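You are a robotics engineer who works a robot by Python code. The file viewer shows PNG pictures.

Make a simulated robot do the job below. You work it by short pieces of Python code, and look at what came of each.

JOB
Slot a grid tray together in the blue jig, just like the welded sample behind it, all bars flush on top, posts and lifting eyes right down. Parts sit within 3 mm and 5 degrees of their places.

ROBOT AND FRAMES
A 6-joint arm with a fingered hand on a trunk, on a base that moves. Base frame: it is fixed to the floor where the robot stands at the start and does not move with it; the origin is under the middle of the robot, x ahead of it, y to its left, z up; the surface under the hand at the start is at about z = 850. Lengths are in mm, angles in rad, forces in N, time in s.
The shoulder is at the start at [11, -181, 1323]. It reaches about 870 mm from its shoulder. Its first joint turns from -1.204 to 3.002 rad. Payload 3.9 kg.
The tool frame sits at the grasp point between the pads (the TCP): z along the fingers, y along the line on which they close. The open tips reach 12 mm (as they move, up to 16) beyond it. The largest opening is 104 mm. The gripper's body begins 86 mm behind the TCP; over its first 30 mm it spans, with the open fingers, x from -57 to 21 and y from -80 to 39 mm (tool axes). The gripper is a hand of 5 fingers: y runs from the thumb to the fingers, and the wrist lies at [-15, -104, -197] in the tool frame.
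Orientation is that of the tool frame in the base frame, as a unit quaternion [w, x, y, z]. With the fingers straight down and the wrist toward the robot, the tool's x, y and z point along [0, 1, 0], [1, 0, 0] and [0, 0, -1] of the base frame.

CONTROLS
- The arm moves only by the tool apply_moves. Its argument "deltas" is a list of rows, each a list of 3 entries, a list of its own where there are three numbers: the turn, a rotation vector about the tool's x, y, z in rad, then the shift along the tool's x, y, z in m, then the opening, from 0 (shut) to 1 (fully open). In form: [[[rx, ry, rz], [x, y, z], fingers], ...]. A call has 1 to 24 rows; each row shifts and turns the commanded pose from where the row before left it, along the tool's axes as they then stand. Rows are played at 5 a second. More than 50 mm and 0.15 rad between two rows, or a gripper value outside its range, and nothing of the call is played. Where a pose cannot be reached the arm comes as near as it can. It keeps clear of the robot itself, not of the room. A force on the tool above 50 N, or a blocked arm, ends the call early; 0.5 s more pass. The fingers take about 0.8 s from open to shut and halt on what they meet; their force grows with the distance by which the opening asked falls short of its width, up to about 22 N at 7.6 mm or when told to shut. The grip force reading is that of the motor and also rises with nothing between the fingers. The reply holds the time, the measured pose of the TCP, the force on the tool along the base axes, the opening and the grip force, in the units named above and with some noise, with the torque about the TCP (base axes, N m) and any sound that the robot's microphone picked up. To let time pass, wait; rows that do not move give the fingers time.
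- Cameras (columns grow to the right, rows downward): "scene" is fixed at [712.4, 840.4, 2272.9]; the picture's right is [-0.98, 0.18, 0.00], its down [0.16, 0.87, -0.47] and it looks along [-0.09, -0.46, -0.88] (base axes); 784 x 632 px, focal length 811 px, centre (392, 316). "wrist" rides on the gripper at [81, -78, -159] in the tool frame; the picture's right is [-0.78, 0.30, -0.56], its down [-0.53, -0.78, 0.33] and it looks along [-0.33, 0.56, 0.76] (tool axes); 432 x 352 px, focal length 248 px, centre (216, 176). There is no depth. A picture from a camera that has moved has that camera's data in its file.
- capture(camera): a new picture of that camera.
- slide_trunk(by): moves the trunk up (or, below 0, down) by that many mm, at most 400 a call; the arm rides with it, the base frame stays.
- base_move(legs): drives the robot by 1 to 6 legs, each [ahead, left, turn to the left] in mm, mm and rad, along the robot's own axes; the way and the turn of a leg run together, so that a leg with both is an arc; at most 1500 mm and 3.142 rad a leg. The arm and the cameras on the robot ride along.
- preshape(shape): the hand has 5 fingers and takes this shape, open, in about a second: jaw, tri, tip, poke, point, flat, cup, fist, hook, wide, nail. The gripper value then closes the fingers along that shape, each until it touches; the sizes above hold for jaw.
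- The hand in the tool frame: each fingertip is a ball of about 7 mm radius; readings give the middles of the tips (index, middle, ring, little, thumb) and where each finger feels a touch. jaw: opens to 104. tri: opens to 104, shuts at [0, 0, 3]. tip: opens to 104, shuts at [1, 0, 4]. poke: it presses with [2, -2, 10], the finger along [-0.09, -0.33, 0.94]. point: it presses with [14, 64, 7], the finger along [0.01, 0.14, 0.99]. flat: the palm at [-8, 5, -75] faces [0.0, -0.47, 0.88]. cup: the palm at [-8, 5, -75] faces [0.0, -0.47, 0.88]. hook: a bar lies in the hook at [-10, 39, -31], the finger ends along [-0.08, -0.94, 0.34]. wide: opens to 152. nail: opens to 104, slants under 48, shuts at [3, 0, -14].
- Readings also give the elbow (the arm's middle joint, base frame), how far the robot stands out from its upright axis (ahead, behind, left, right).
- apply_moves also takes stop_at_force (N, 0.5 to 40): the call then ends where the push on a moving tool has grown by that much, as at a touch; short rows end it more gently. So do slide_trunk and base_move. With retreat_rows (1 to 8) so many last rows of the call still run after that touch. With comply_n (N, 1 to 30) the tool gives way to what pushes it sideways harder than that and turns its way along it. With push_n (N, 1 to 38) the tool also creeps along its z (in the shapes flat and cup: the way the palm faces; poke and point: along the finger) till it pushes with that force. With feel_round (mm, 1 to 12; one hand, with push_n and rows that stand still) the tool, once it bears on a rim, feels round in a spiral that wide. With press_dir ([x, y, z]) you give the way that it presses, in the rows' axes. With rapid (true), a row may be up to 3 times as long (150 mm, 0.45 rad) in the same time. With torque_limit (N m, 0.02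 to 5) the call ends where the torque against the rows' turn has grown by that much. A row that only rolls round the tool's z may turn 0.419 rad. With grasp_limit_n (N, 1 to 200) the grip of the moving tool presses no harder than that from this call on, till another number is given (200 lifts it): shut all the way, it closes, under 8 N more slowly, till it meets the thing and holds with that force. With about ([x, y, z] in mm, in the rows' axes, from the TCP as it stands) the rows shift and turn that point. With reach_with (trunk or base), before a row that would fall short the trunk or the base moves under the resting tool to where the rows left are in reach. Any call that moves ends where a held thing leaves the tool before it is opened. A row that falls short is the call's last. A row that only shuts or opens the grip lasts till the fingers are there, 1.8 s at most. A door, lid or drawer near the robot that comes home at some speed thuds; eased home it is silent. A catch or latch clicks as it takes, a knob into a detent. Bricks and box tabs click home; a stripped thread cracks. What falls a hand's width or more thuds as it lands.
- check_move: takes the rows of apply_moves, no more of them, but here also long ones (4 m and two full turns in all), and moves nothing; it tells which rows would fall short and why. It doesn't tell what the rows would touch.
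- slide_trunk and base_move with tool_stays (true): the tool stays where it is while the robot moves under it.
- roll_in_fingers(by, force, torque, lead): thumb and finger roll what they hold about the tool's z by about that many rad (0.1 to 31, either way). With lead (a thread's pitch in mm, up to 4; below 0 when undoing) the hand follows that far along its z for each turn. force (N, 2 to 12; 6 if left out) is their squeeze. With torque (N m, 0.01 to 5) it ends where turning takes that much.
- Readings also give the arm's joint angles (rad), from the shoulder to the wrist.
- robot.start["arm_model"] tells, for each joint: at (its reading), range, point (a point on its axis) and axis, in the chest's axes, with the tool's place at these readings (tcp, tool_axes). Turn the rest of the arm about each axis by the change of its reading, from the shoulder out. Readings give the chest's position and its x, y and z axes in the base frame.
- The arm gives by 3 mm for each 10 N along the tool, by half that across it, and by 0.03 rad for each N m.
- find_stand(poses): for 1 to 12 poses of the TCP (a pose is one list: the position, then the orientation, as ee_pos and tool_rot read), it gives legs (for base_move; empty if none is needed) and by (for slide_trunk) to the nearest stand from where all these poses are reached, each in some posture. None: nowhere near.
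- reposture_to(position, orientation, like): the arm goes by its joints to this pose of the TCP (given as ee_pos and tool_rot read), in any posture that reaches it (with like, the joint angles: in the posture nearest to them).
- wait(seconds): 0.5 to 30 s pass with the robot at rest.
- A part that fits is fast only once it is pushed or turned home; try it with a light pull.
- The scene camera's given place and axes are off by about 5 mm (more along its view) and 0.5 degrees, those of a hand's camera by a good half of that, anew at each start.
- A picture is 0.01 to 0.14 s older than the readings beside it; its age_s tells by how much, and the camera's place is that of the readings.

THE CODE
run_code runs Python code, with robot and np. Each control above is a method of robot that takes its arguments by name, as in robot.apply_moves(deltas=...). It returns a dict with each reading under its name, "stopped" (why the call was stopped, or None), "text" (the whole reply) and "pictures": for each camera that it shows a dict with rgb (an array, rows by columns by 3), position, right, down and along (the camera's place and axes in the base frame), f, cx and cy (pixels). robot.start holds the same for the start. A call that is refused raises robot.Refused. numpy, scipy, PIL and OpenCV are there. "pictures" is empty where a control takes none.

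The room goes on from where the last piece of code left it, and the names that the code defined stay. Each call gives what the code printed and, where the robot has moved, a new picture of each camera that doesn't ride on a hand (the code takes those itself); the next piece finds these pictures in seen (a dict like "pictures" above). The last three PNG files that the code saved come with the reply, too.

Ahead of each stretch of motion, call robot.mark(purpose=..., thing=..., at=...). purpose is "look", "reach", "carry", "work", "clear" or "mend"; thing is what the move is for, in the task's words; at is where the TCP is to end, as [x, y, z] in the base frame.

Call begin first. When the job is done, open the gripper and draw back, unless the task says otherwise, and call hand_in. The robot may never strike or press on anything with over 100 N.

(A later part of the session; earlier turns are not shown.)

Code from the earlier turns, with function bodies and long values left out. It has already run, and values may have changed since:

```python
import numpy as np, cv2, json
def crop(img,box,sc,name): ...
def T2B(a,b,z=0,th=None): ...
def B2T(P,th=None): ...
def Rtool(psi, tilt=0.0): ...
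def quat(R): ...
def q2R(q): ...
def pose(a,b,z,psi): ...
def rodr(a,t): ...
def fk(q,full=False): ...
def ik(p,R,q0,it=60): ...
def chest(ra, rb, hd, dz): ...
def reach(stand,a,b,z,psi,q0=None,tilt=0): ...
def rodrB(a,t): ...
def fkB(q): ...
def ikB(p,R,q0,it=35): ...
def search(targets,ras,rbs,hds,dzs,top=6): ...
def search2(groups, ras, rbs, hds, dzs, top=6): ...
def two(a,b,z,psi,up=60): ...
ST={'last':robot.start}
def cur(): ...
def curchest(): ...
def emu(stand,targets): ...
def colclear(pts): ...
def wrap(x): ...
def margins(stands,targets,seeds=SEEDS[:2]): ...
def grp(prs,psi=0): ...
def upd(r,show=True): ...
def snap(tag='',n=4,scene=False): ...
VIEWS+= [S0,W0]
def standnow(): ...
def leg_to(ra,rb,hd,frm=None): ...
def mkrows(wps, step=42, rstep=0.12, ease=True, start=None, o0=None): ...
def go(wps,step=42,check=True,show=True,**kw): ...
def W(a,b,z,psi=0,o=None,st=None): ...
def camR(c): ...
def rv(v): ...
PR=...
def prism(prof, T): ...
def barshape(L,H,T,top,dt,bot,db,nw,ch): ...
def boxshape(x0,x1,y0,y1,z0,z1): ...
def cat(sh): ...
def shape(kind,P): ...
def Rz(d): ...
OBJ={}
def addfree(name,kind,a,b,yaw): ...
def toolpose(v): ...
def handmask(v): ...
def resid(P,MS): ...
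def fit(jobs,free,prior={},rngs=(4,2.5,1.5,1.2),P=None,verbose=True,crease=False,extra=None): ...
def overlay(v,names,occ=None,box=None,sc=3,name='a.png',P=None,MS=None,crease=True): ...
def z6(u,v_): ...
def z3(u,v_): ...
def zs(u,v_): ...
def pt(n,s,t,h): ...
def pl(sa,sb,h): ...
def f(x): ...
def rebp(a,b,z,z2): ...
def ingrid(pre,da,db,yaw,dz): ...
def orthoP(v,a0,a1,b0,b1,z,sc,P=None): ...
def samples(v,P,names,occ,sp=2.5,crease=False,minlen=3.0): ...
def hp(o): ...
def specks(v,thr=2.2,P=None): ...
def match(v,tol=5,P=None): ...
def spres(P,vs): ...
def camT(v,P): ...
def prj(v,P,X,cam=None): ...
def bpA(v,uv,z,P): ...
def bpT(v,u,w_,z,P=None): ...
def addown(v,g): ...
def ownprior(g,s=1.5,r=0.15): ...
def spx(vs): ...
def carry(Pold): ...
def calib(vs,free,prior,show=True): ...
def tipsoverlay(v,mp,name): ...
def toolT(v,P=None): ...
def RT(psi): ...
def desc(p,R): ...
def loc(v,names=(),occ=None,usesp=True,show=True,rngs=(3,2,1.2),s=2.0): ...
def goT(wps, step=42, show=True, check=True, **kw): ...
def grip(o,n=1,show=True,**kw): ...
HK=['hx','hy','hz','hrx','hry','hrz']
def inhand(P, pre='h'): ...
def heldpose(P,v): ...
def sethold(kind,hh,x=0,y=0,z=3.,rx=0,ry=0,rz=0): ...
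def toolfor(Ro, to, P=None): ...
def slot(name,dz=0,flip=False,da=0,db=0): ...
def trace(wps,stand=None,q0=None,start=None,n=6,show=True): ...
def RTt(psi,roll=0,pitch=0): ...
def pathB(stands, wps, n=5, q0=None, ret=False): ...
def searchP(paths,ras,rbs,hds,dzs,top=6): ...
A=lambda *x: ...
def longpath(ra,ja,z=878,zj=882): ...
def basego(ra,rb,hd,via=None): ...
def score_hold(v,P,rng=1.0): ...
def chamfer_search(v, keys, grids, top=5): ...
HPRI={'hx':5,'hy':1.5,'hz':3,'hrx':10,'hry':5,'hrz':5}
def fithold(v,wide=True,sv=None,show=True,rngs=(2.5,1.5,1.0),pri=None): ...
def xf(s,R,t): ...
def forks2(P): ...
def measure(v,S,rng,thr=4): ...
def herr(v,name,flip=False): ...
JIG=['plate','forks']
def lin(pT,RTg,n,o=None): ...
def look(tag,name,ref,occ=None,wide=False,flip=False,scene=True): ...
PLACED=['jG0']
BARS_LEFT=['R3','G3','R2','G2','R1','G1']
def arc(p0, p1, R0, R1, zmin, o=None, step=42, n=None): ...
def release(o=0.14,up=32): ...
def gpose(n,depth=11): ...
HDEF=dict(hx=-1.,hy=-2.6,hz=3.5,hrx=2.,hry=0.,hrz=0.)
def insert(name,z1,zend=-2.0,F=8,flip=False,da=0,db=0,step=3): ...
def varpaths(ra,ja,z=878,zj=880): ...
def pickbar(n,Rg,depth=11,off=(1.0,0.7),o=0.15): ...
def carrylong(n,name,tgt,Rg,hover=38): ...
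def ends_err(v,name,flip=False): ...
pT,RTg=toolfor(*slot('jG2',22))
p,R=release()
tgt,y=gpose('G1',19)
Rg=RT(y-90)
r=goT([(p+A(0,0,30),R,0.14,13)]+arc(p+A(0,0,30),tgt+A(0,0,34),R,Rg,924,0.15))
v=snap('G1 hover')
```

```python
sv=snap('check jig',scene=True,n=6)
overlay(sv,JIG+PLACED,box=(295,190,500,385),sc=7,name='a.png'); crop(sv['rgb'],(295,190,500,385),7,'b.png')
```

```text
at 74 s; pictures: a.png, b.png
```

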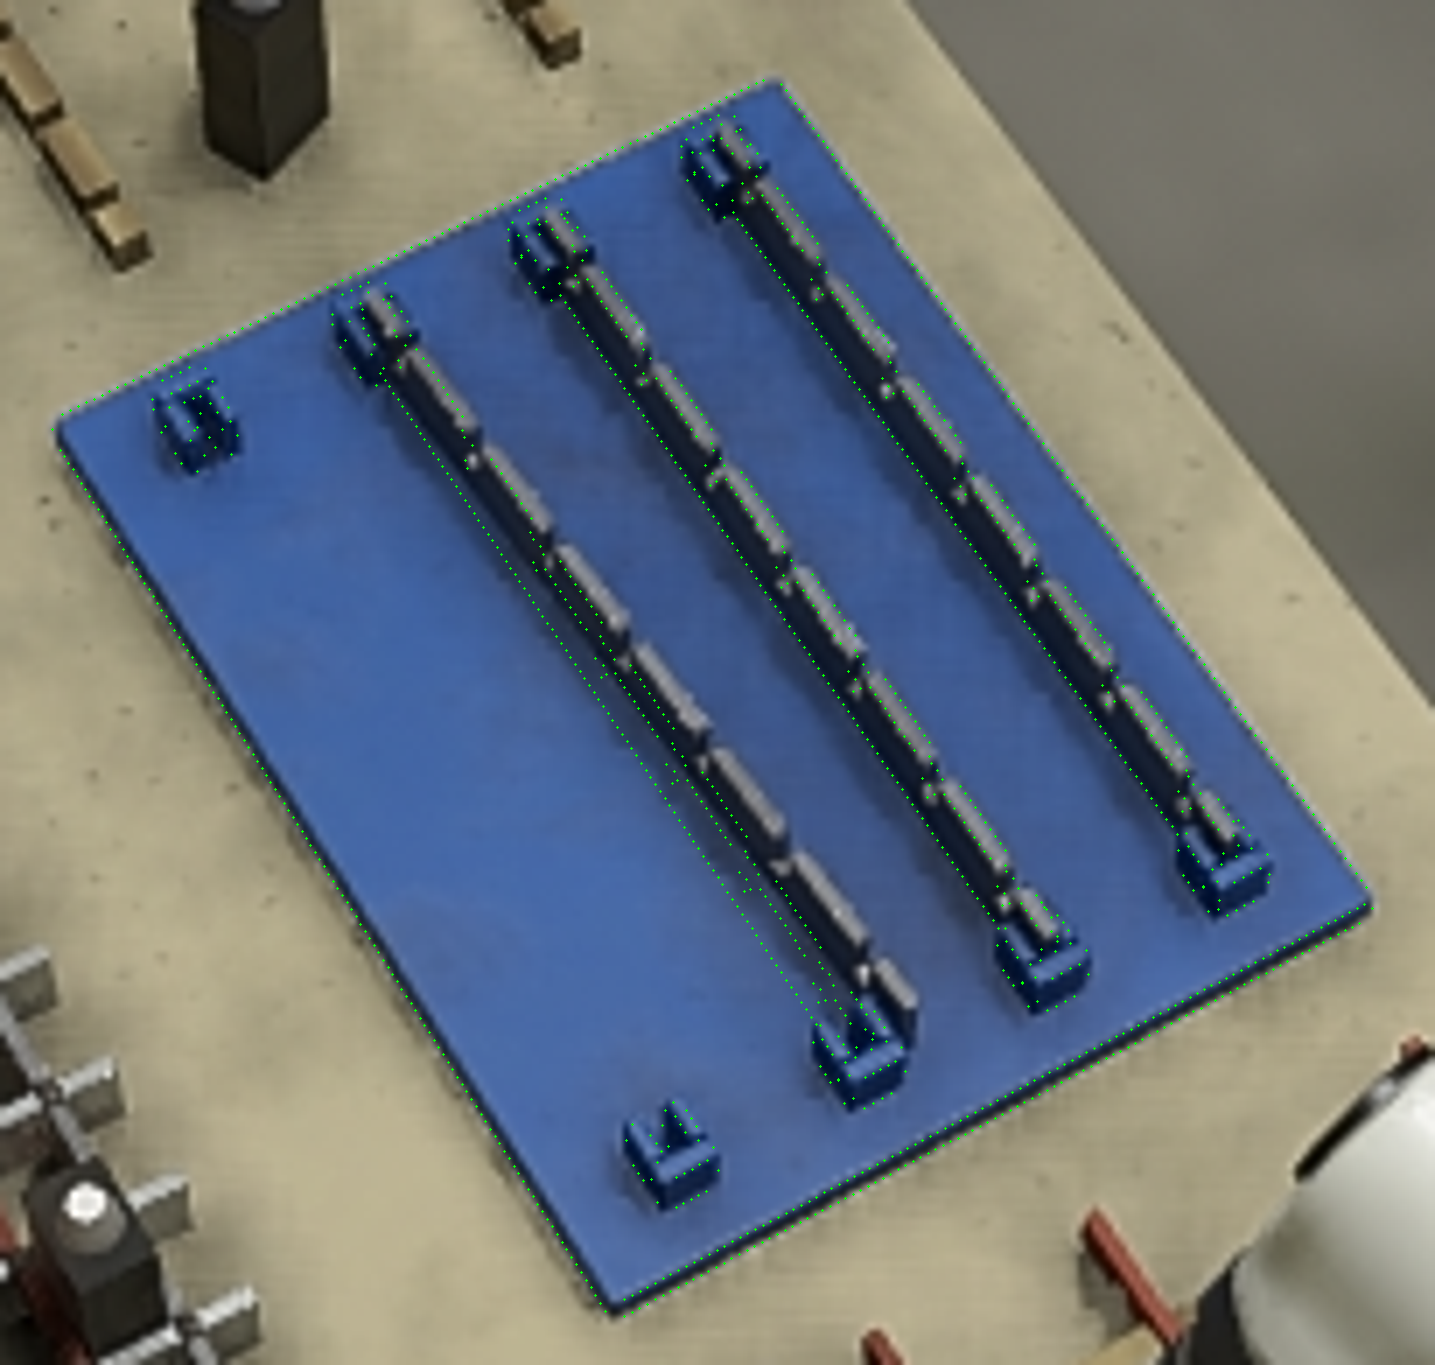

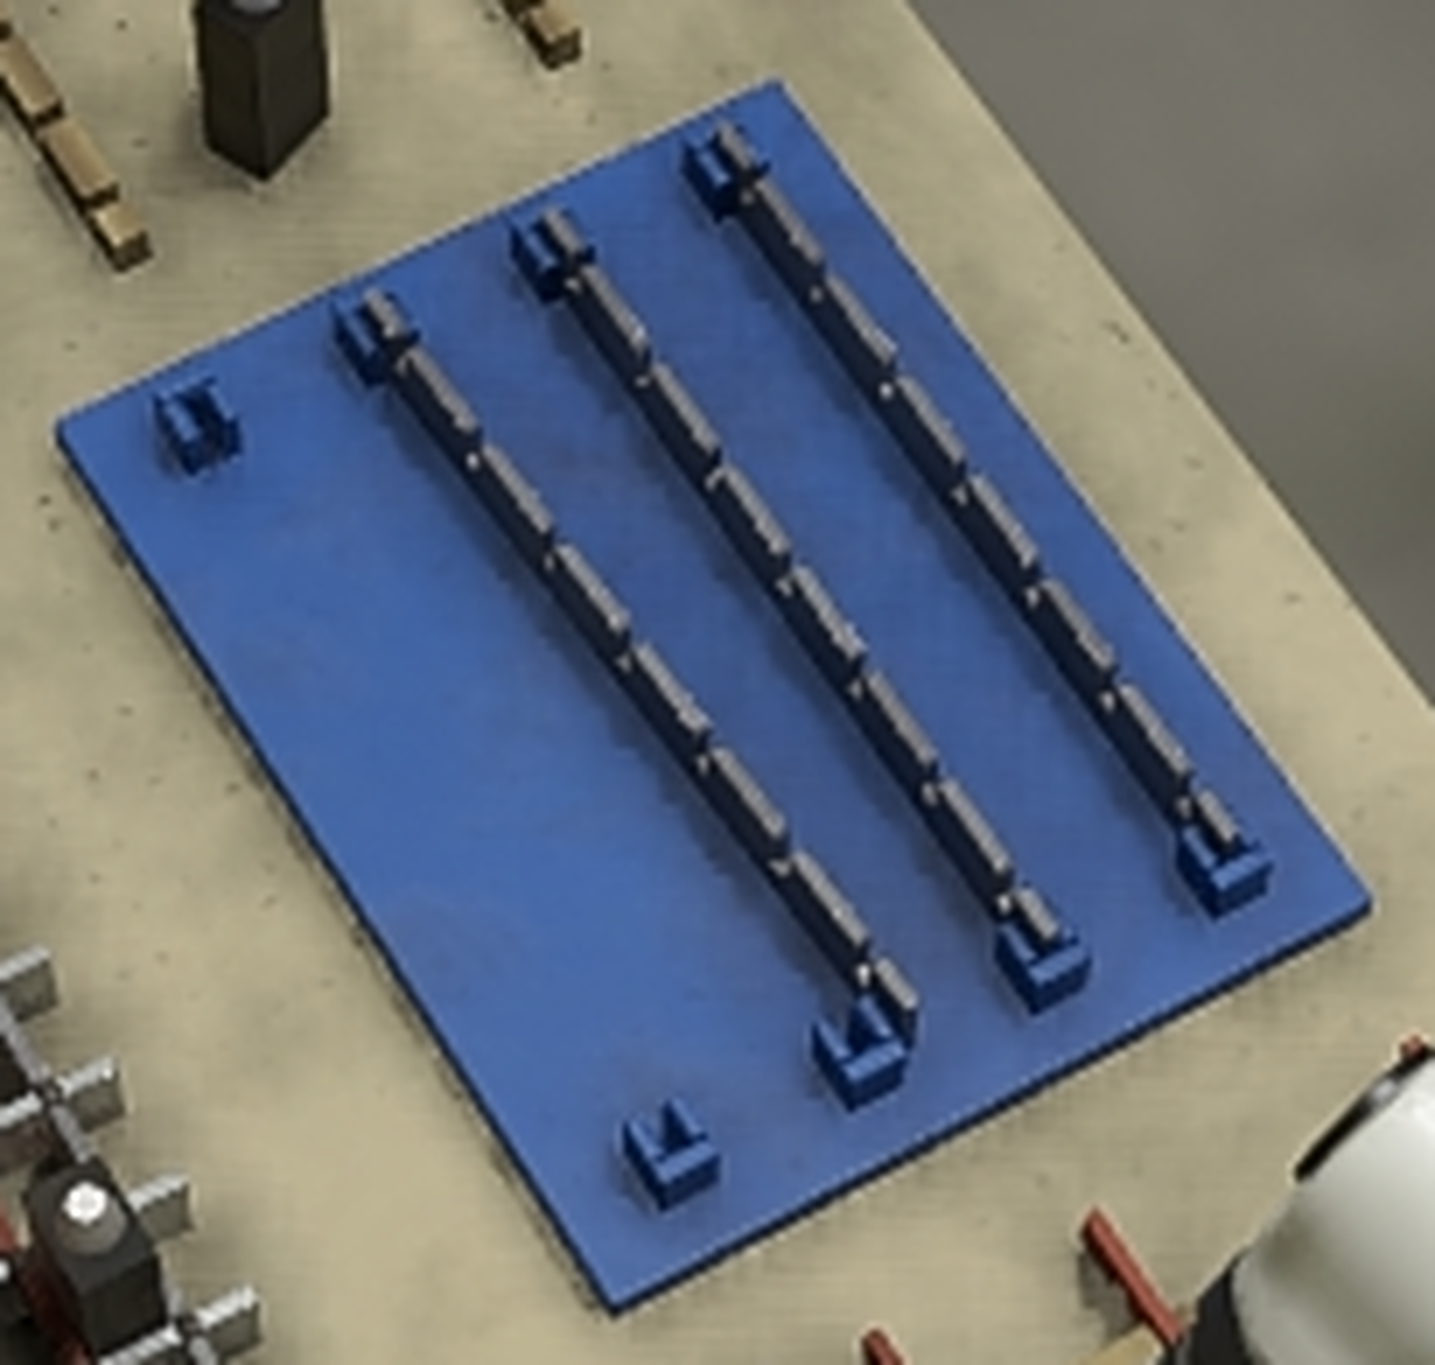

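```python
PLACED.remove('jG2')
PR['jz']=1.4
def ingrid(pre,da,db,yaw,dz):
    def f(P,v):
        R=Rz(P[pre+'y']); z=P['zt']+(P['jt']+P['jz'] if pre=='j' else 0)+dz(P)
        return R@Rz(yaw),np.array([P[pre+'a'],P[pre+'b'],z])+R@np.array([da*P['pr'],db*P['pj'],0])
    return f
for i in range(4): OBJ[f'jG{i}']=('grey',ingrid('j',i-1.5,0,90,lambda P:0))
for i in range(7): OBJ[f'jC{i}']=('cross',ingrid('j',0,3-i,0,lambda P:P['H']-P['Hc']))
for i in range(3): OBJ[f'jR{i}']=('red',ingrid('j',i-1,0,90,lambda P:P['H']-P['Hr']))
PR.update(Xa=PR['ja']+30-5.7,Xb=PR['jb'],Xy=90.25+2.4)
OBJ['X']=('grey',lambda P,v:(Rz(P['Xy']),np.array([P['Xa'],P['Xb'],P['zt']+P['jt']+P['jz']])))
fit([(sv,['X'],['X']+JIG)],['Xa','Xb','Xy'],{'Xb':1},rngs=(2,1.5,1),crease=True)
def pickbar(n,Rg,depth=11,off=(0,0.7),o=0.15,lim=15,shut=0.0):
    tgt,_=gpose(n,depth); tgt=tgt+Rg@A(off[0],off[1],0)
    p,R=ST['est']
    r=goT([(tgt+A(0,0,min(depth+9.5,p[2]-tgt[2]-1)),Rg,o,12),(tgt,Rg,o,7)],stop_at_force=10)
    if r is None or r['stopped']: return None
    r=grip(shut,grasp_limit_n=lim); print(r['fingertips']); H={'grey':PR['H'],'red':PR['Hr'],'cross':PR['Hc']}[OBJ[n][0]]
    sethold(OBJ[n][0],H-depth); PR.update(HDEF); PR['hx']-=off[0]; return tgt
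HDEF=dict(hx=0.,hy=-2.2,hz=3.5,hrx=2.,hry=0.,hrz=0.)
tgt=pickbar('G1',Rg,depth=19); BARS_LEFT.remove('G1')
robot.mark(purpose='carry',thing=ST['thing'],at=T2B(*toolfor(*slot('jG3',0))[0]).tolist())
pu=tgt+A(0,0,44)
r=goT([(tgt+A(0,0,10),Rg,0,5),(pu,Rg,0,17)]); print(r['fingertips'])
v=snap('G1 lifted'); loc(v,BARS_LEFT,BARS_LEFT+['s1','s2','h']); fithold(v)
overlay(v,['h'],box=(0,0,330,352),sc=3);
```

```text
n 120 mad 0.05 Xa=542.72±0.17 Xb=-153.75±0.68 Xy=93.31±0.13
t 75.5 T [625.9 196.4 871.9] psi 0.5 tilt [-0.19  0.13] F [0.0, -0.4, -0.4] M [0.01, 0.02, 0.02] w 15.1 g 0.1 stop None
   > joints allow a turn about the tool's z of: [1.571, -1.396]
t 77.0 T [624.8 196.3 871.4] psi 0.66 tilt [-0.12  0.22] F [0.4, 0.4, -1.1] M [0.01, 0.01, 0.02] w 1.3 g 14.8 stop None
   > mean force: [0.37, 0.11, 0.19]
   > touch: [[8.5, 2.4, 3.4], [-8.9, 2.1, 4.0], -, -, [-1.0, -2.9, 2.9]]
   > joints allow a turn about the tool's z of: [1.571, -1.396]
[[7.9, 7.6, 3.9], [-8.5, 7.2, 4.2], [-25.0, -6.8, -61.2], [-36.5, -7.4, -67.2], [-0.8, -8.1, 2.3]]
t 78.8 T [625.4 196.7 914.5] psi 0.41 tilt [-0.12  0.23] F [-0.6, 0.4, -3.3] M [0.0, 0.01, 0.01] w 1.4 g 15.1 stop None
   > touch: [[8.4, 2.2, 3.2], [-9.7, 2.7, 4.1], -, -, [-0.9, -3.0, 3.0]]
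   > joints allow a turn about the tool's z of: [1.745, -1.571]
[[9.1, 6.7, 4.1], [-10.0, 6.9, 4.3], [-25.0, -4.0, -64.4], [-36.6, -6.1, -69.9], [-0.2, -8.3, 3.5]]
loc v42 specks 45 own [ 0.41  0.63  0.87 -0.08  0.03 -0.1 ] p=[626.67 195.44 914.78] psi=0.54 tilt(x,y up)=[-0.18  0.16]
held 221.5 {'hx': 0.77, 'hy': -2.27, 'hz': 3.53, 'hrx': 2.32, 'hry': 0.99, 'hrz': 0.66}
at 79 s; pictures: scene, a.png
```

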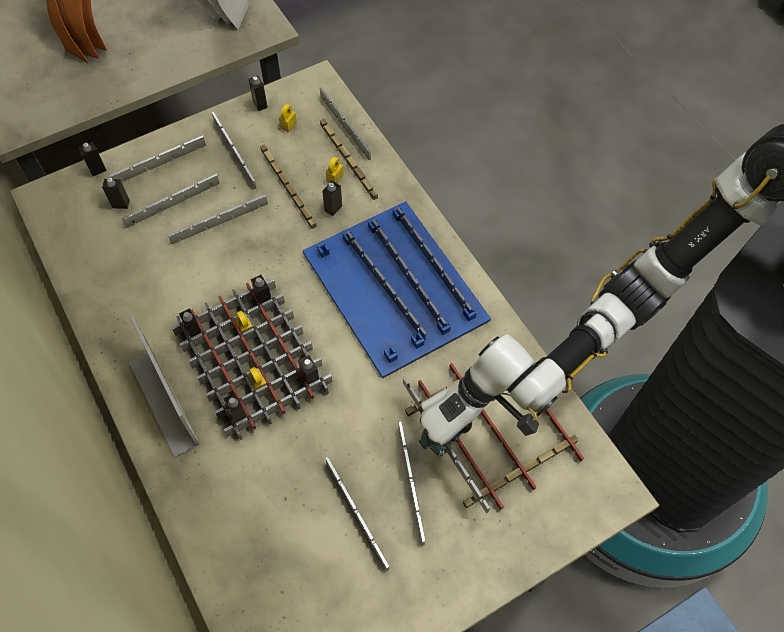

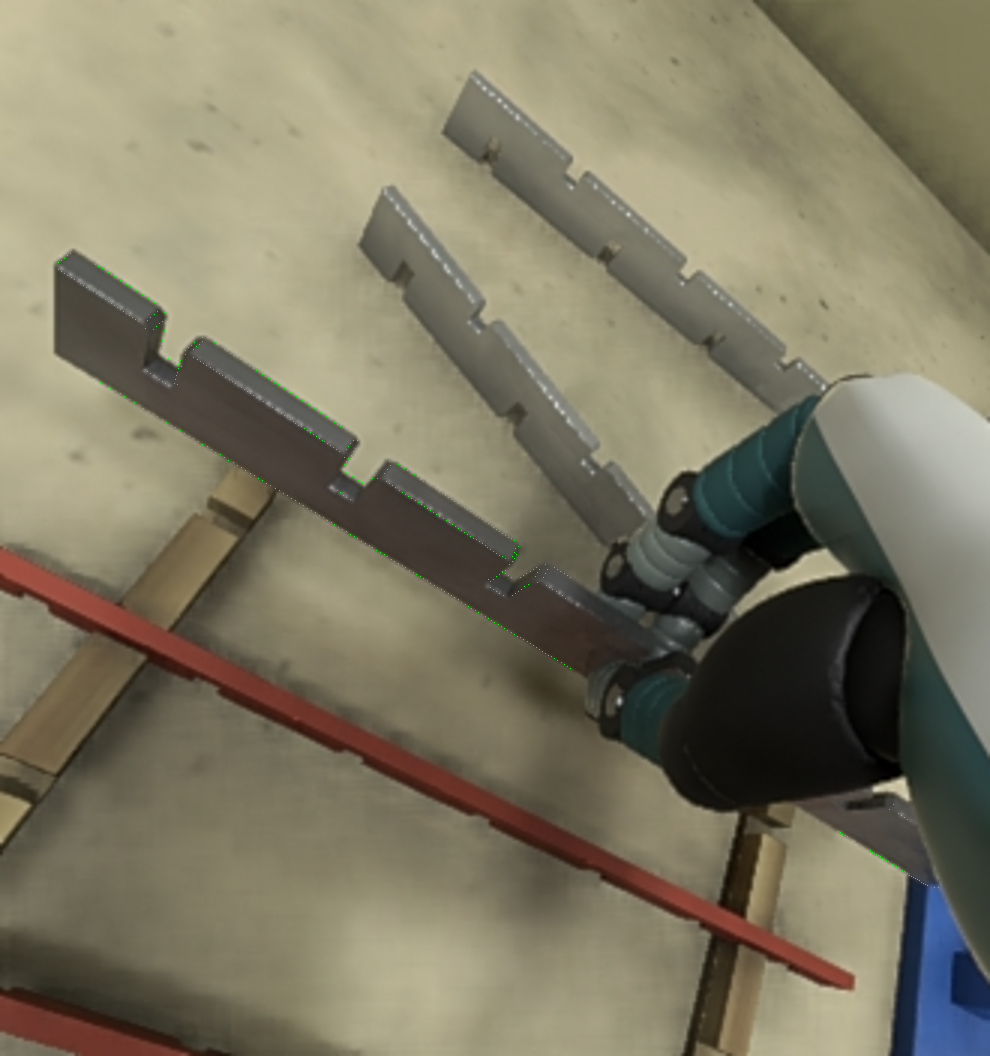

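```python
def carry_to(name,hover,zmin,flip=False,step=36):
    pT,RTg=toolfor(*slot(name,hover,flip)); p,R=ST['est']
    return goT(arc(p,pT,R,RTg,zmin,None,step=step))
r=carry_to('jG3',31,920)
v=look('G1 over jig','jG3',JIG+PLACED,JIG+PLACED+['X'],wide=True)
overlay(v,['h']+JIG+PLACED+['X'],box=(0,0,330,352),sc=3);
```

```text
t 82.5 T [ 611.5 -152.9  908.2] psi 0.77 tilt [-0.95  2.05] F [-0.3, -0.3, -2.2] M [0.0, -0.01, 0.0] w 1.0 g 14.9 stop None
   > touch: [[7.9, 1.8, 4.2], [-9.8, 2.3, 3.8], -, -, [-1.0, -3.1, 3.1]]
   > joints allow a turn about the tool's z of: [1.571, -0.349]
loc v43 specks 12 own [ 0.44 -0.83  0.41 -0.07  0.13 -0.02] p=[ 611.1  -154.66  908.36] psi=0.79 tilt(x,y up)=[-0.97  1.97]
held 170.1 {'hx': 0.25, 'hy': -2.74, 'hz': 3.58, 'hrx': 3.84, 'hry': -0.14, 'hrz': -0.53}
  with scene {'hx': 0.27, 'hy': -2.49, 'hz': 4.11, 'hrx': 3.82, 'hry': 0.14, 'hrz': -0.67}
bottom centre off [-1.69 -1.16 30.72] rot(a,b,z) deg [-1.14  1.86  1.02] ends [array([-4.22, -1.22, 28.  ]), array([ 0.85, -1.1 , 33.44])]
at 83 s; pictures: scene, a.png
```

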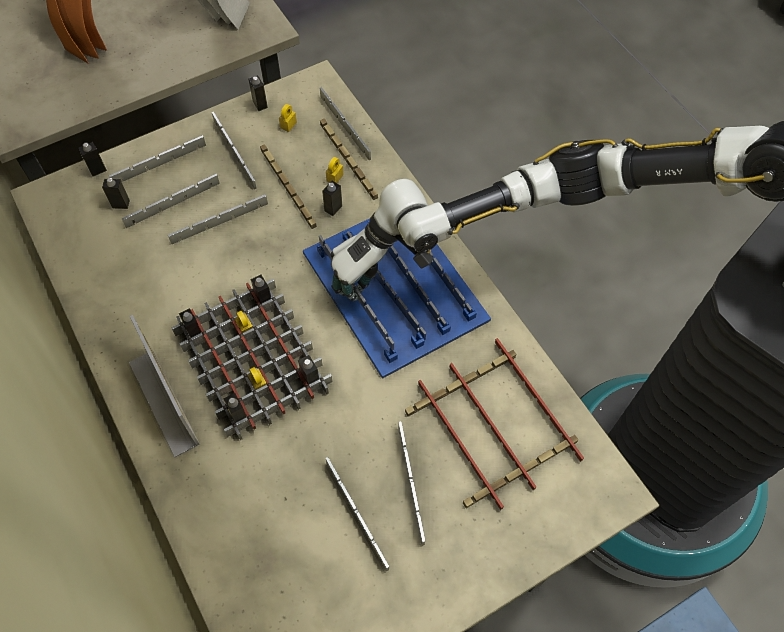

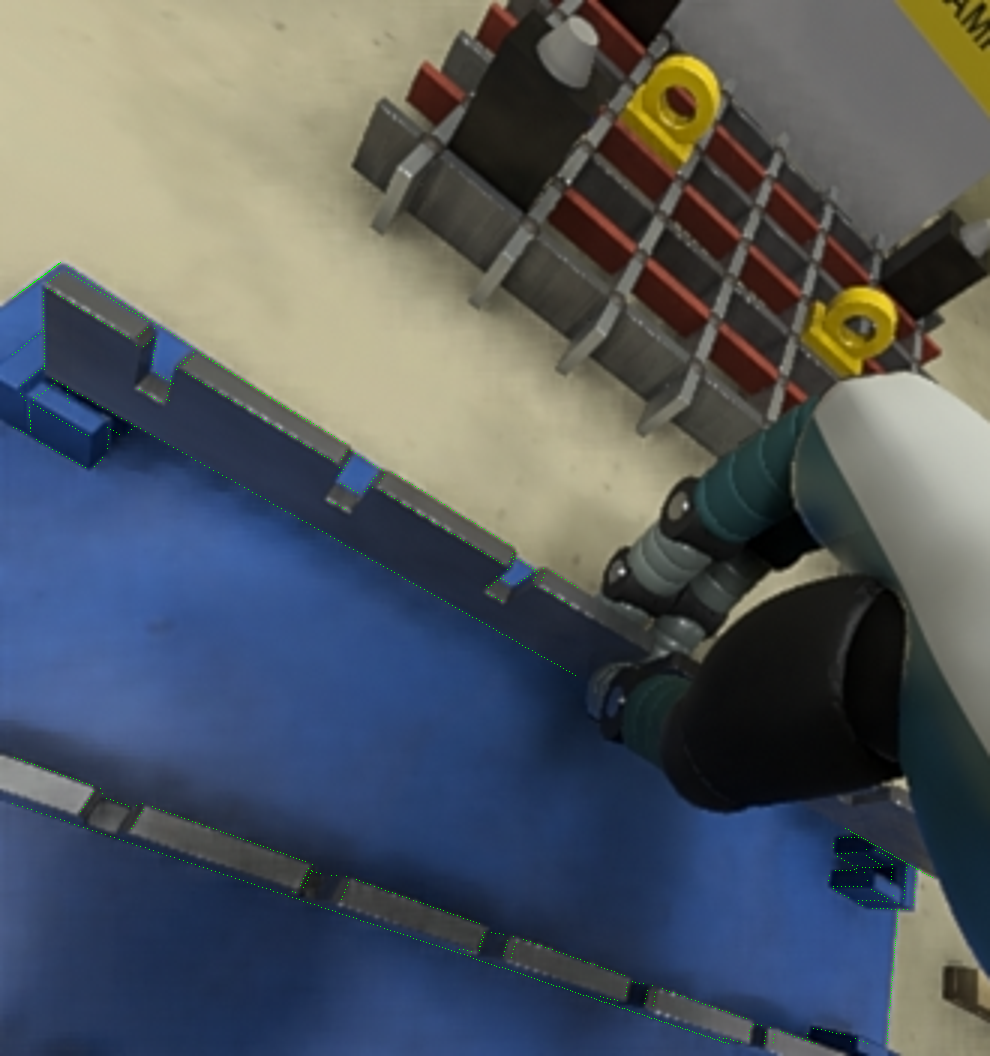

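```python
def place(name,ref,occ,zm,z1,zend=-2.5,flip=False,tol=2.2,F=8,n=5):
    pT,RTg=toolfor(*slot(name,zm,flip))
    r=goT(lin(pT,RTg,n))
    if r is None: return None,None
    v=look(name+' mouth',name,ref,occ,wide=True,flip=flip)
    if ends_err(v,name,flip)>tol: print('not inserted'); return None,v
    r=insert(name,z1,zend,F,flip)
    if r is None: return None,v
    print(r['fingertips'])
    v=look(name+' in',name,ref,occ,flip=flip); return r,v
r,v=place('jG3',JIG+PLACED,JIG+PLACED+['X'],20,17.5)
overlay(v,['h']+JIG+PLACED+['X'],box=(0,0,330,352),sc=3);
```

```text
t 83.8 T [ 610.6 -152.6  898.7] psi -0.08 tilt [0.19 3.65] F [0.2, 0.0, -3.0] M [0.01, 0.02, 0.02] w 0.9 g 14.6 stop None
   > touch: [[8.2, 2.4, 4.2], [-10.6, 2.6, 5.0], -, -, [-1.0, -3.6, 3.2]]
   > joints allow a turn about the tool's z of: [1.571, -0.349]
loc v45 specks 12 own [-0.36 -0.54  0.89  0.06  0.05 -0.  ] p=[ 611.14 -153.33  898.06] psi=-0.02 tilt(x,y up)=[0.31 3.72]
held 139.3 {'hx': 0.25, 'hy': -2.65, 'hz': 4.08, 'hrx': 3.93, 'hry': 0.06, 'hrz': -0.77}
  with scene {'hx': 0.28, 'hy': -2.54, 'hz': 4.3, 'hrx': 3.89, 'hry': 0.13, 'hrz': -0.79}
bottom centre off [-1.12  0.56 19.84] rot(a,b,z) deg [0.35 0.21 0.52] ends [array([-2.4 ,  0.55, 20.7 ]), array([ 0.16,  0.58, 18.98])]
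not inserted
at 84 s; pictures: scene, a.png
```

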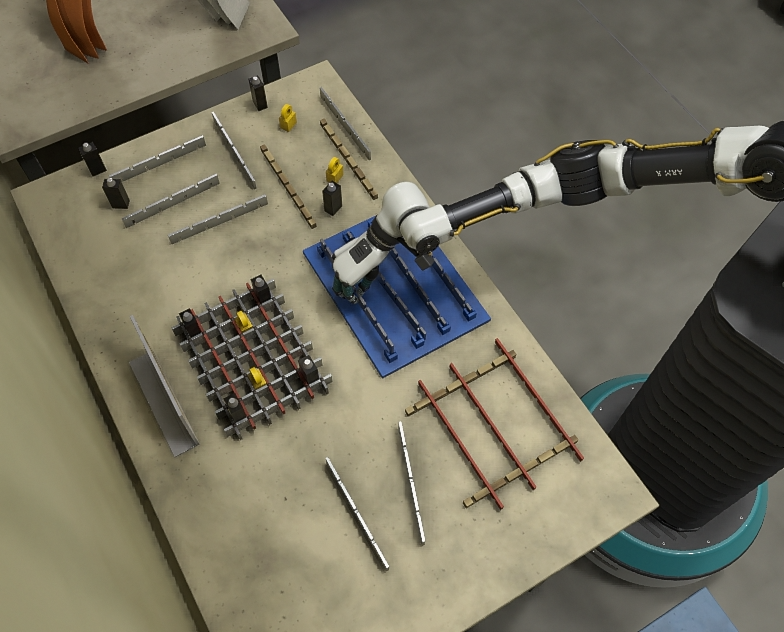

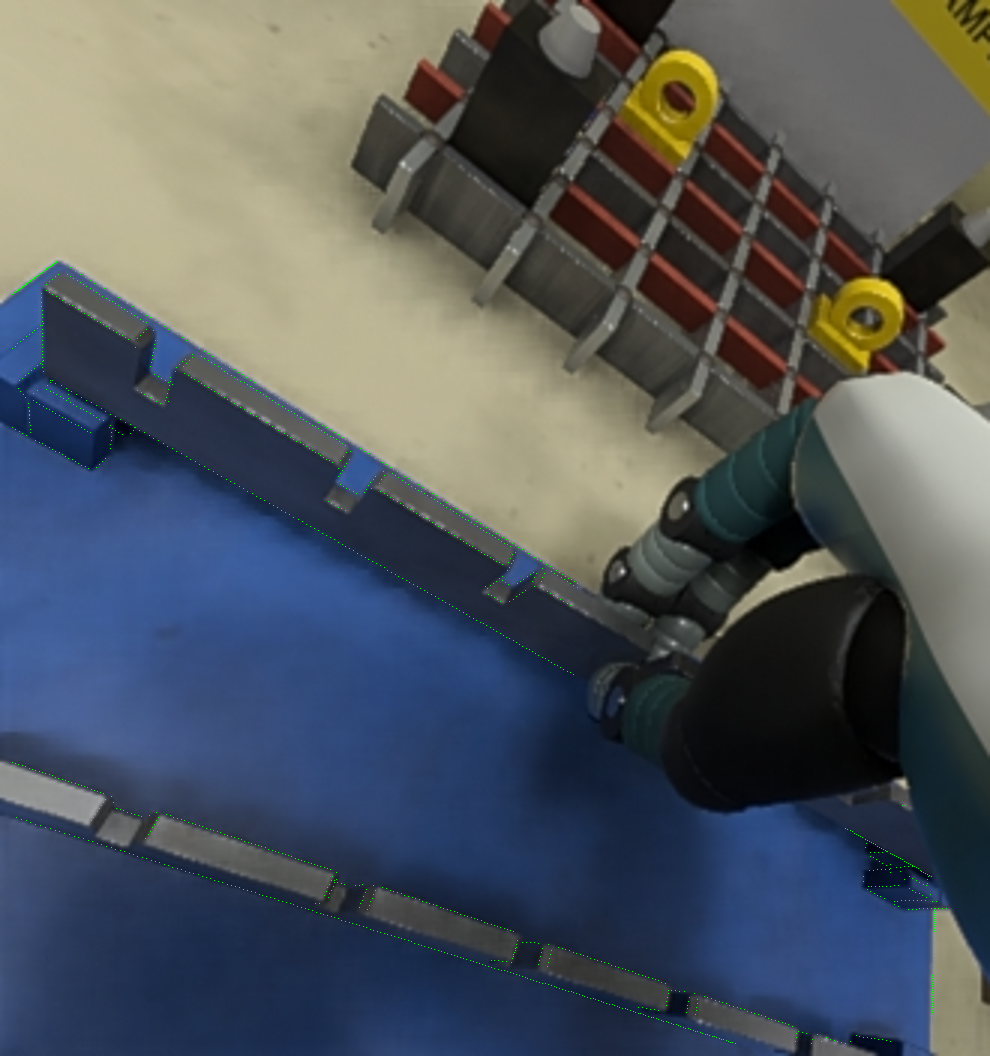

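```python
r=insert('jG3',17.5,-2.5)
v=look('G1 in','jG3',JIG+PLACED,JIG+PLACED+['X'])
def release(o=0.14,up=32):
    ST['est']=ST['cmd']; p,R=ST['est']; robot.mark(purpose='clear',thing=ST.get('thing','bar'),at=T2B(*(p+[0,0,up])).tolist())
    r=grip(o); print(r['fingertips']); return p,R
if abs(herr(v,'jG3')[0][2])<2.0:
    p,R=release(); PLACED.append('jG3')
```

```text
t 86.0 T [ 613.5 -153.2  878.7] psi -0.64 tilt [0.04 4.19] F [0.2, 1.4, 0.1] M [0.02, 0.04, -0.01] w 0.8 g 14.9 stop None
   > touch: [[8.6, 1.1, 2.5], [-10.4, 0.6, 2.7], -, -, [-1.1, -4.1, 2.8]]
   > joints allow a turn about the tool's z of: [1.571, -0.175]
loc v47 specks 7 own [-1.15  0.12  0.71  0.02 -0.01  0.02] p=[ 612.59 -154.08  878.16] psi=-0.49 tilt(x,y up)=[-0.01  4.3 ]
held 184.5 {'hx': 0.42, 'hy': -2.99, 'hz': 4.06, 'hrx': 3.85, 'hry': 0.35, 'hrz': -0.88}
  with scene {'hx': 0.43, 'hy': -2.93, 'hz': 4.18, 'hrx': 3.9, 'hry': 0.18, 'hrz': -0.8}
bottom centre off [ 0.15 -0.03 -0.09] rot(a,b,z) deg [ 0.3  -0.46  0.15] ends [array([-0.23, -0.03,  0.64]), array([ 0.53, -0.02, -0.82])]
bottom centre off [ 0.15 -0.03 -0.09] rot(a,b,z) deg [ 0.3  -0.46  0.15] ends [array([-0.23, -0.03,  0.64]), array([ 0.53, -0.02, -0.82])]
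t 87.2 T [ 612.4 -153.7  876.6] psi -0.48 tilt [-0.04  4.1 ] F [-0.1, 0.2, 0.2] M [0.0, 0.0, 0.0] w 14.7 g 0.1 stop None
   > mean force: [0.3, 0.32, 0.43]
   > joints allow a turn about the tool's z of: [1.571, -0.175]
[[9.2, 14.4, 4.7], [-8.2, 14.2, 3.9], [-25.1, -5.9, -58.0], [-37.0, -8.3, -64.6], [0.0, -15.0, 2.7]]
at 87 s; pictures: scene
```

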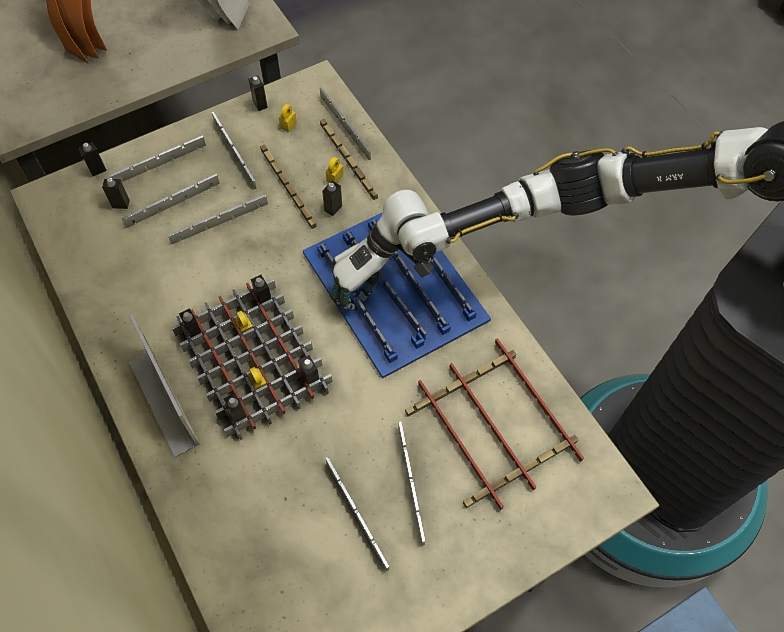

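```python
tgt,y=gpose('X',19); Rg=RT(y-90)
robot.mark(purpose='mend',thing='grey long bar that left its fork',at=T2B(*tgt).tolist())
r=goT([(p+A(0,0,34),R,0.14,14)]+lin(tgt+A(0,0,32),Rg,1,0.15)[:0]+arc(p+A(0,0,34),tgt+A(0,0,32),R,Rg,913,0.15))
v=snap('X hover'); loc(v,JIG+PLACED,JIG+PLACED+['X'])
PR.update(Xz=0.,Xr=0.,Xp=0.)
OBJ['X']=('grey',lambda P,v:(Rz(P['Xy'])@rv(np.radians([P['Xr'],P['Xp'],0])),np.array([P['Xa'],P['Xb'],P['zt']+P['jt']+P['jz']+P['Xz']])))
fit([(v,['X'],['X']+JIG+PLACED)],['Xa','Xb','Xy','Xz','Xr','Xp'],{'Xz':1,'Xr':5,'Xp':1},rngs=(3,1.5,1),crease=True)
overlay(v,JIG+PLACED+['X'],box=(0,0,330,352),sc=3);
```

```text
t 89.1 T [ 541.6 -152.9  909.9] psi 2.63 tilt [-0.03  0.57] F [0.8, 0.3, 0.4] M [-0.01, 0.02, 0.0] w 15.7 g 0.0 stop None
   > joints allow a turn about the tool's z of: [2.269, -0.698]
loc v49 specks 11 own [-1.43 -0.31 -0.46 -0.04 -0.    0.05] p=[ 542.27 -152.39  910.86] psi=2.75 tilt(x,y up)=[0.04 0.67]
n 246 mad 0.07 Xa=542.17±0.18 Xb=-153.76±0.16 Xy=93.36±0.10 Xz=0.32±0.43 Xr=-0.01±0.24 Xp=-0.04±0.24
at 89 s; pictures: scene, a.png
```

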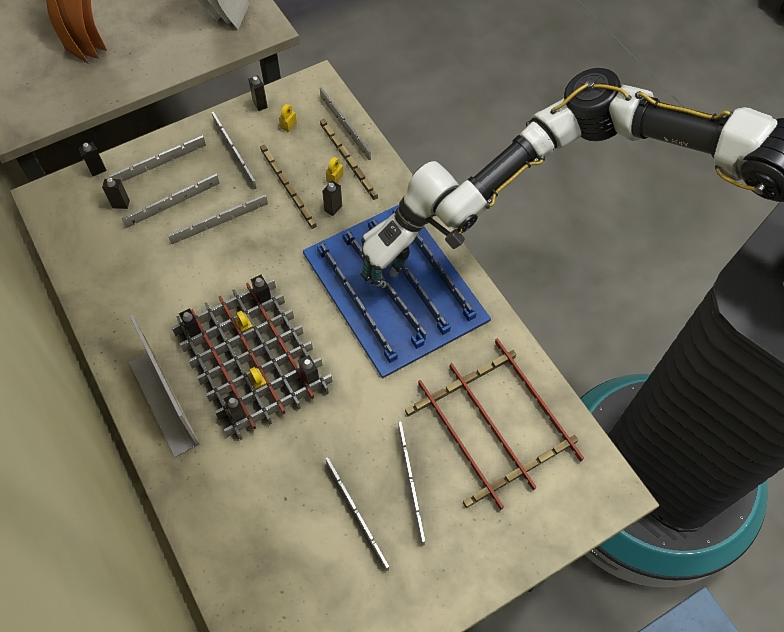

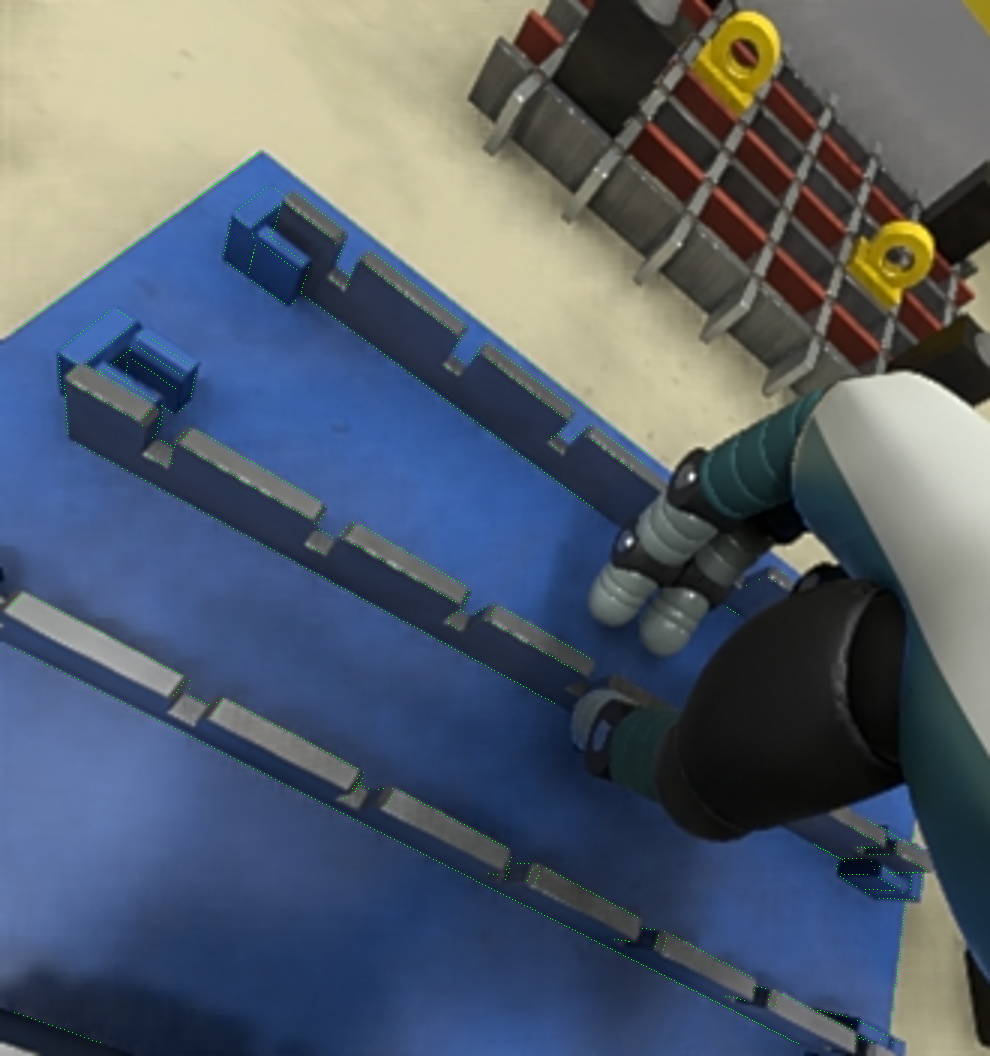

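```python
Rg=RT(PR['Xy']-90)
tgt=pickbar('X',Rg,depth=18.5)
if tgt is not None:
    r=goT([(tgt+A(0,0,10),Rg,0,5),(tgt+A(0,0,25),Rg,0,8)],stop_at_force=12)
    v=look('X lifted','jG2',JIG+PLACED,wide=True)
    overlay(v,['h']+JIG+PLACED,box=(0,0,330,352),sc=3);
```

```text
t 91.0 T [ 542.2 -151.6  877. ] psi 3.56 tilt [-0.19 -0.29] F [-0.6, -0.3, 0.0] M [0.0, -0.02, 0.0] w 15.7 g 0.1 stop None
   > joints allow a turn about the tool's z of: [2.094, -0.524]
t 92.1 T [ 542.2 -151.7  876.9] psi 3.56 tilt [-0.19 -0.29] F [0.1, 0.4, 0.3] M [0.0, -0.06, 0.03] w 2.0 g 14.8 stop None
   > mean force: [0.26, 0.15, 0.08]
   > touch: [[7.9, 3.3, 3.8], [-8.4, 3.0, 4.2], -, -, [-0.9, -2.2, 3.0]]
   > joints allow a turn about the tool's z of: [2.094, -0.524]
[[9.2, 8.2, 3.9], [-8.8, 7.7, 4.1], [-24.6, -6.0, -57.9], [-35.3, -8.0, -64.3], [0.3, -7.1, 3.2]]
t 93.7 T [ 542.5 -153.8  901.7] psi 3.56 tilt [-0.19 -0.29] F [0.0, -0.4, -3.2] M [0.02, 0.01, -0.01] w 1.2 g 14.8 stop None
   > touch: [[8.4, 2.3, 3.7], [-8.8, 3.2, 4.7], -, -, [-0.8, -2.8, 2.0]]
   > joints allow a turn about the tool's z of: [2.269, -0.698]
loc v50 specks 9 own [-1.45 -0.42  0.98  0.08 -0.09  0.06] p=[ 542.49 -154.52  902.19] psi=3.66 tilt(x,y up)=[-0.1  -0.27]
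held 106.4 {'hx': 0.01, 'hy': -2.03, 'hz': 4.81, 'hrx': -8.96, 'hry': 7.28, 'hrz': 1.75}
  with scene {'hx': 0.26, 'hy': -1.53, 'hz': 5.7, 'hrx': -8.86, 'hry': 7.69, 'hrz': 1.54}
bottom centre off [-7.88  0.54 23.11] rot(a,b,z) deg [ 7.46 -8.44  1.64] ends [array([-13.18,  -0.71,  40.81]), array([-2.58,  1.79,  5.41])]
at 94 s; pictures: scene, a.png
```

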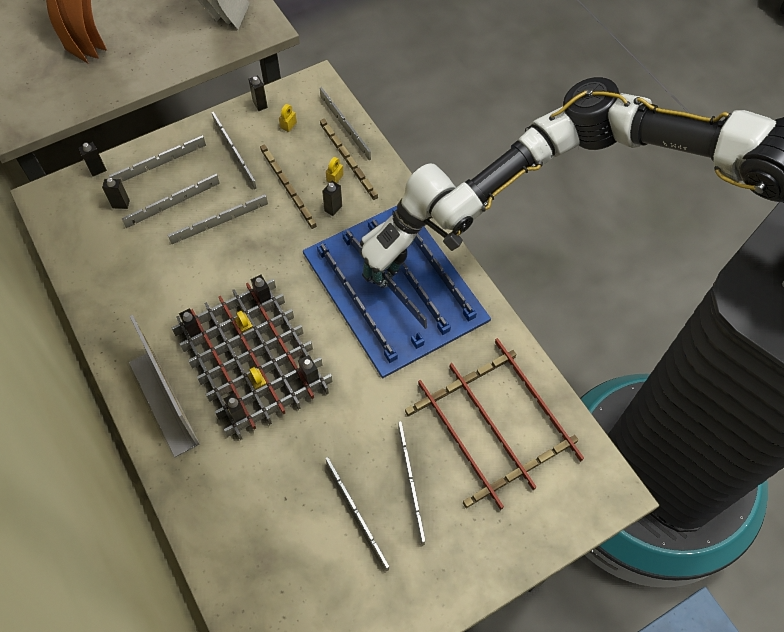

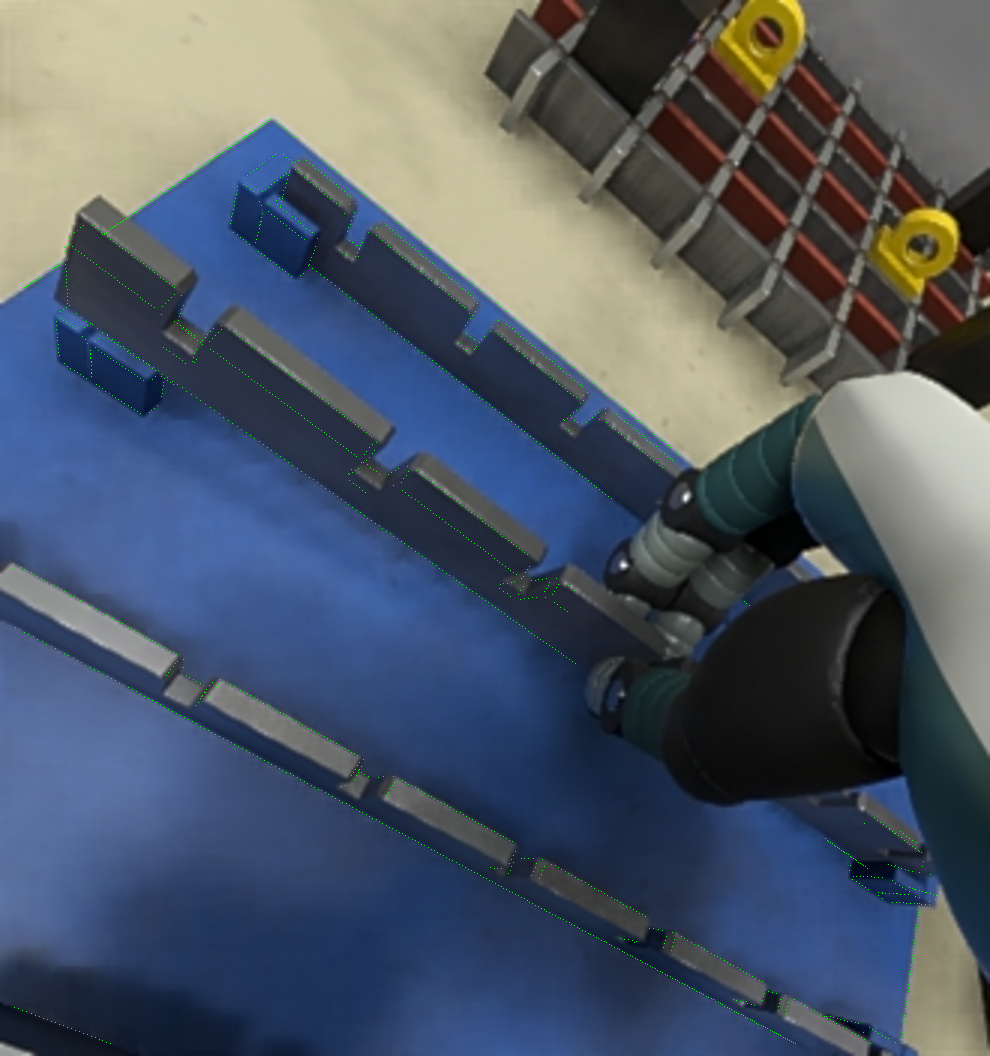

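```python
def fithold(v,wide=True,sv=None,show=True,rngs=(2.5,1.5,1.0),pri=None,big=False):
    pri=pri or HPRI; c=[(0,(0,0,0,0))]; keys=['hrz','hry','hrx','hx']; base=dict(PR)
    if wide: c+=chamfer_search(v,keys,[np.arange(-8,8.1,1),np.arange(-9,9.1,1.5) if big else np.arange(-6,6.1,1.5),(-8,-4,0,4,8),(-2,0,2)],top=3)
    best=None
    def tr(P,rg):
        nonlocal best
        try: fit([(v,['h'])],HK,pri,rngs=rg,P=P,crease=True,verbose=False)
        except Exception as e: return
        sc=score_hold(v,P)
        if best is None or sc>best[0]: best=(sc,P)
    for _,vals in c:
        P=dict(base)
        for k,d in zip(keys,vals): P[k]+=d
        tr(P,rngs)
    if wide:
        b0=dict(best[1])
        for d in (-12,-6,6,12):
            P=dict(b0); P['hrx']+=d; P['hy']+=np.radians(d)*P['hh']; tr(P,(3.5,)+tuple(rngs))
    for k in HK: PR[k]=float(best[1][k])
    if show: print('held',round(best[0],1),{k:round(PR[k],2) for k in HK})
    if sv is not None:
        sv['twin']=v; P=dict(PR); fit([(v,['h']),(sv,['h'])],HK,pri,rngs=(1.5,1.0),P=P,crease=True,verbose=False); print('  with scene',{k:round(float(P[k]),2) for k in HK}); return P
PR['hrx']=2; fithold(v,sv=VIEWS[-1]); herr(v,'jG2')
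overlay(v,['h']+JIG+PLACED,box=(0,0,330,352),sc=4);
```

```text
held 197.4 {'hx': 0.1, 'hy': -1.03, 'hz': 2.96, 'hrx': 0.18, 'hry': 9.64, 'hrz': -0.12}
  with scene {'hx': 0.21, 'hy': -0.82, 'hz': 3.33, 'hrx': 0.27, 'hry': 9.62, 'hrz': -0.12}
bottom centre off [-8.6   1.05 24.9 ] rot(a,b,z) deg [9.52 0.78 3.5 ] ends [array([-16.94,  -1.17,  48.08]), array([-0.25,  3.27,  1.73])]
at 94 s; pictures: a.png
```

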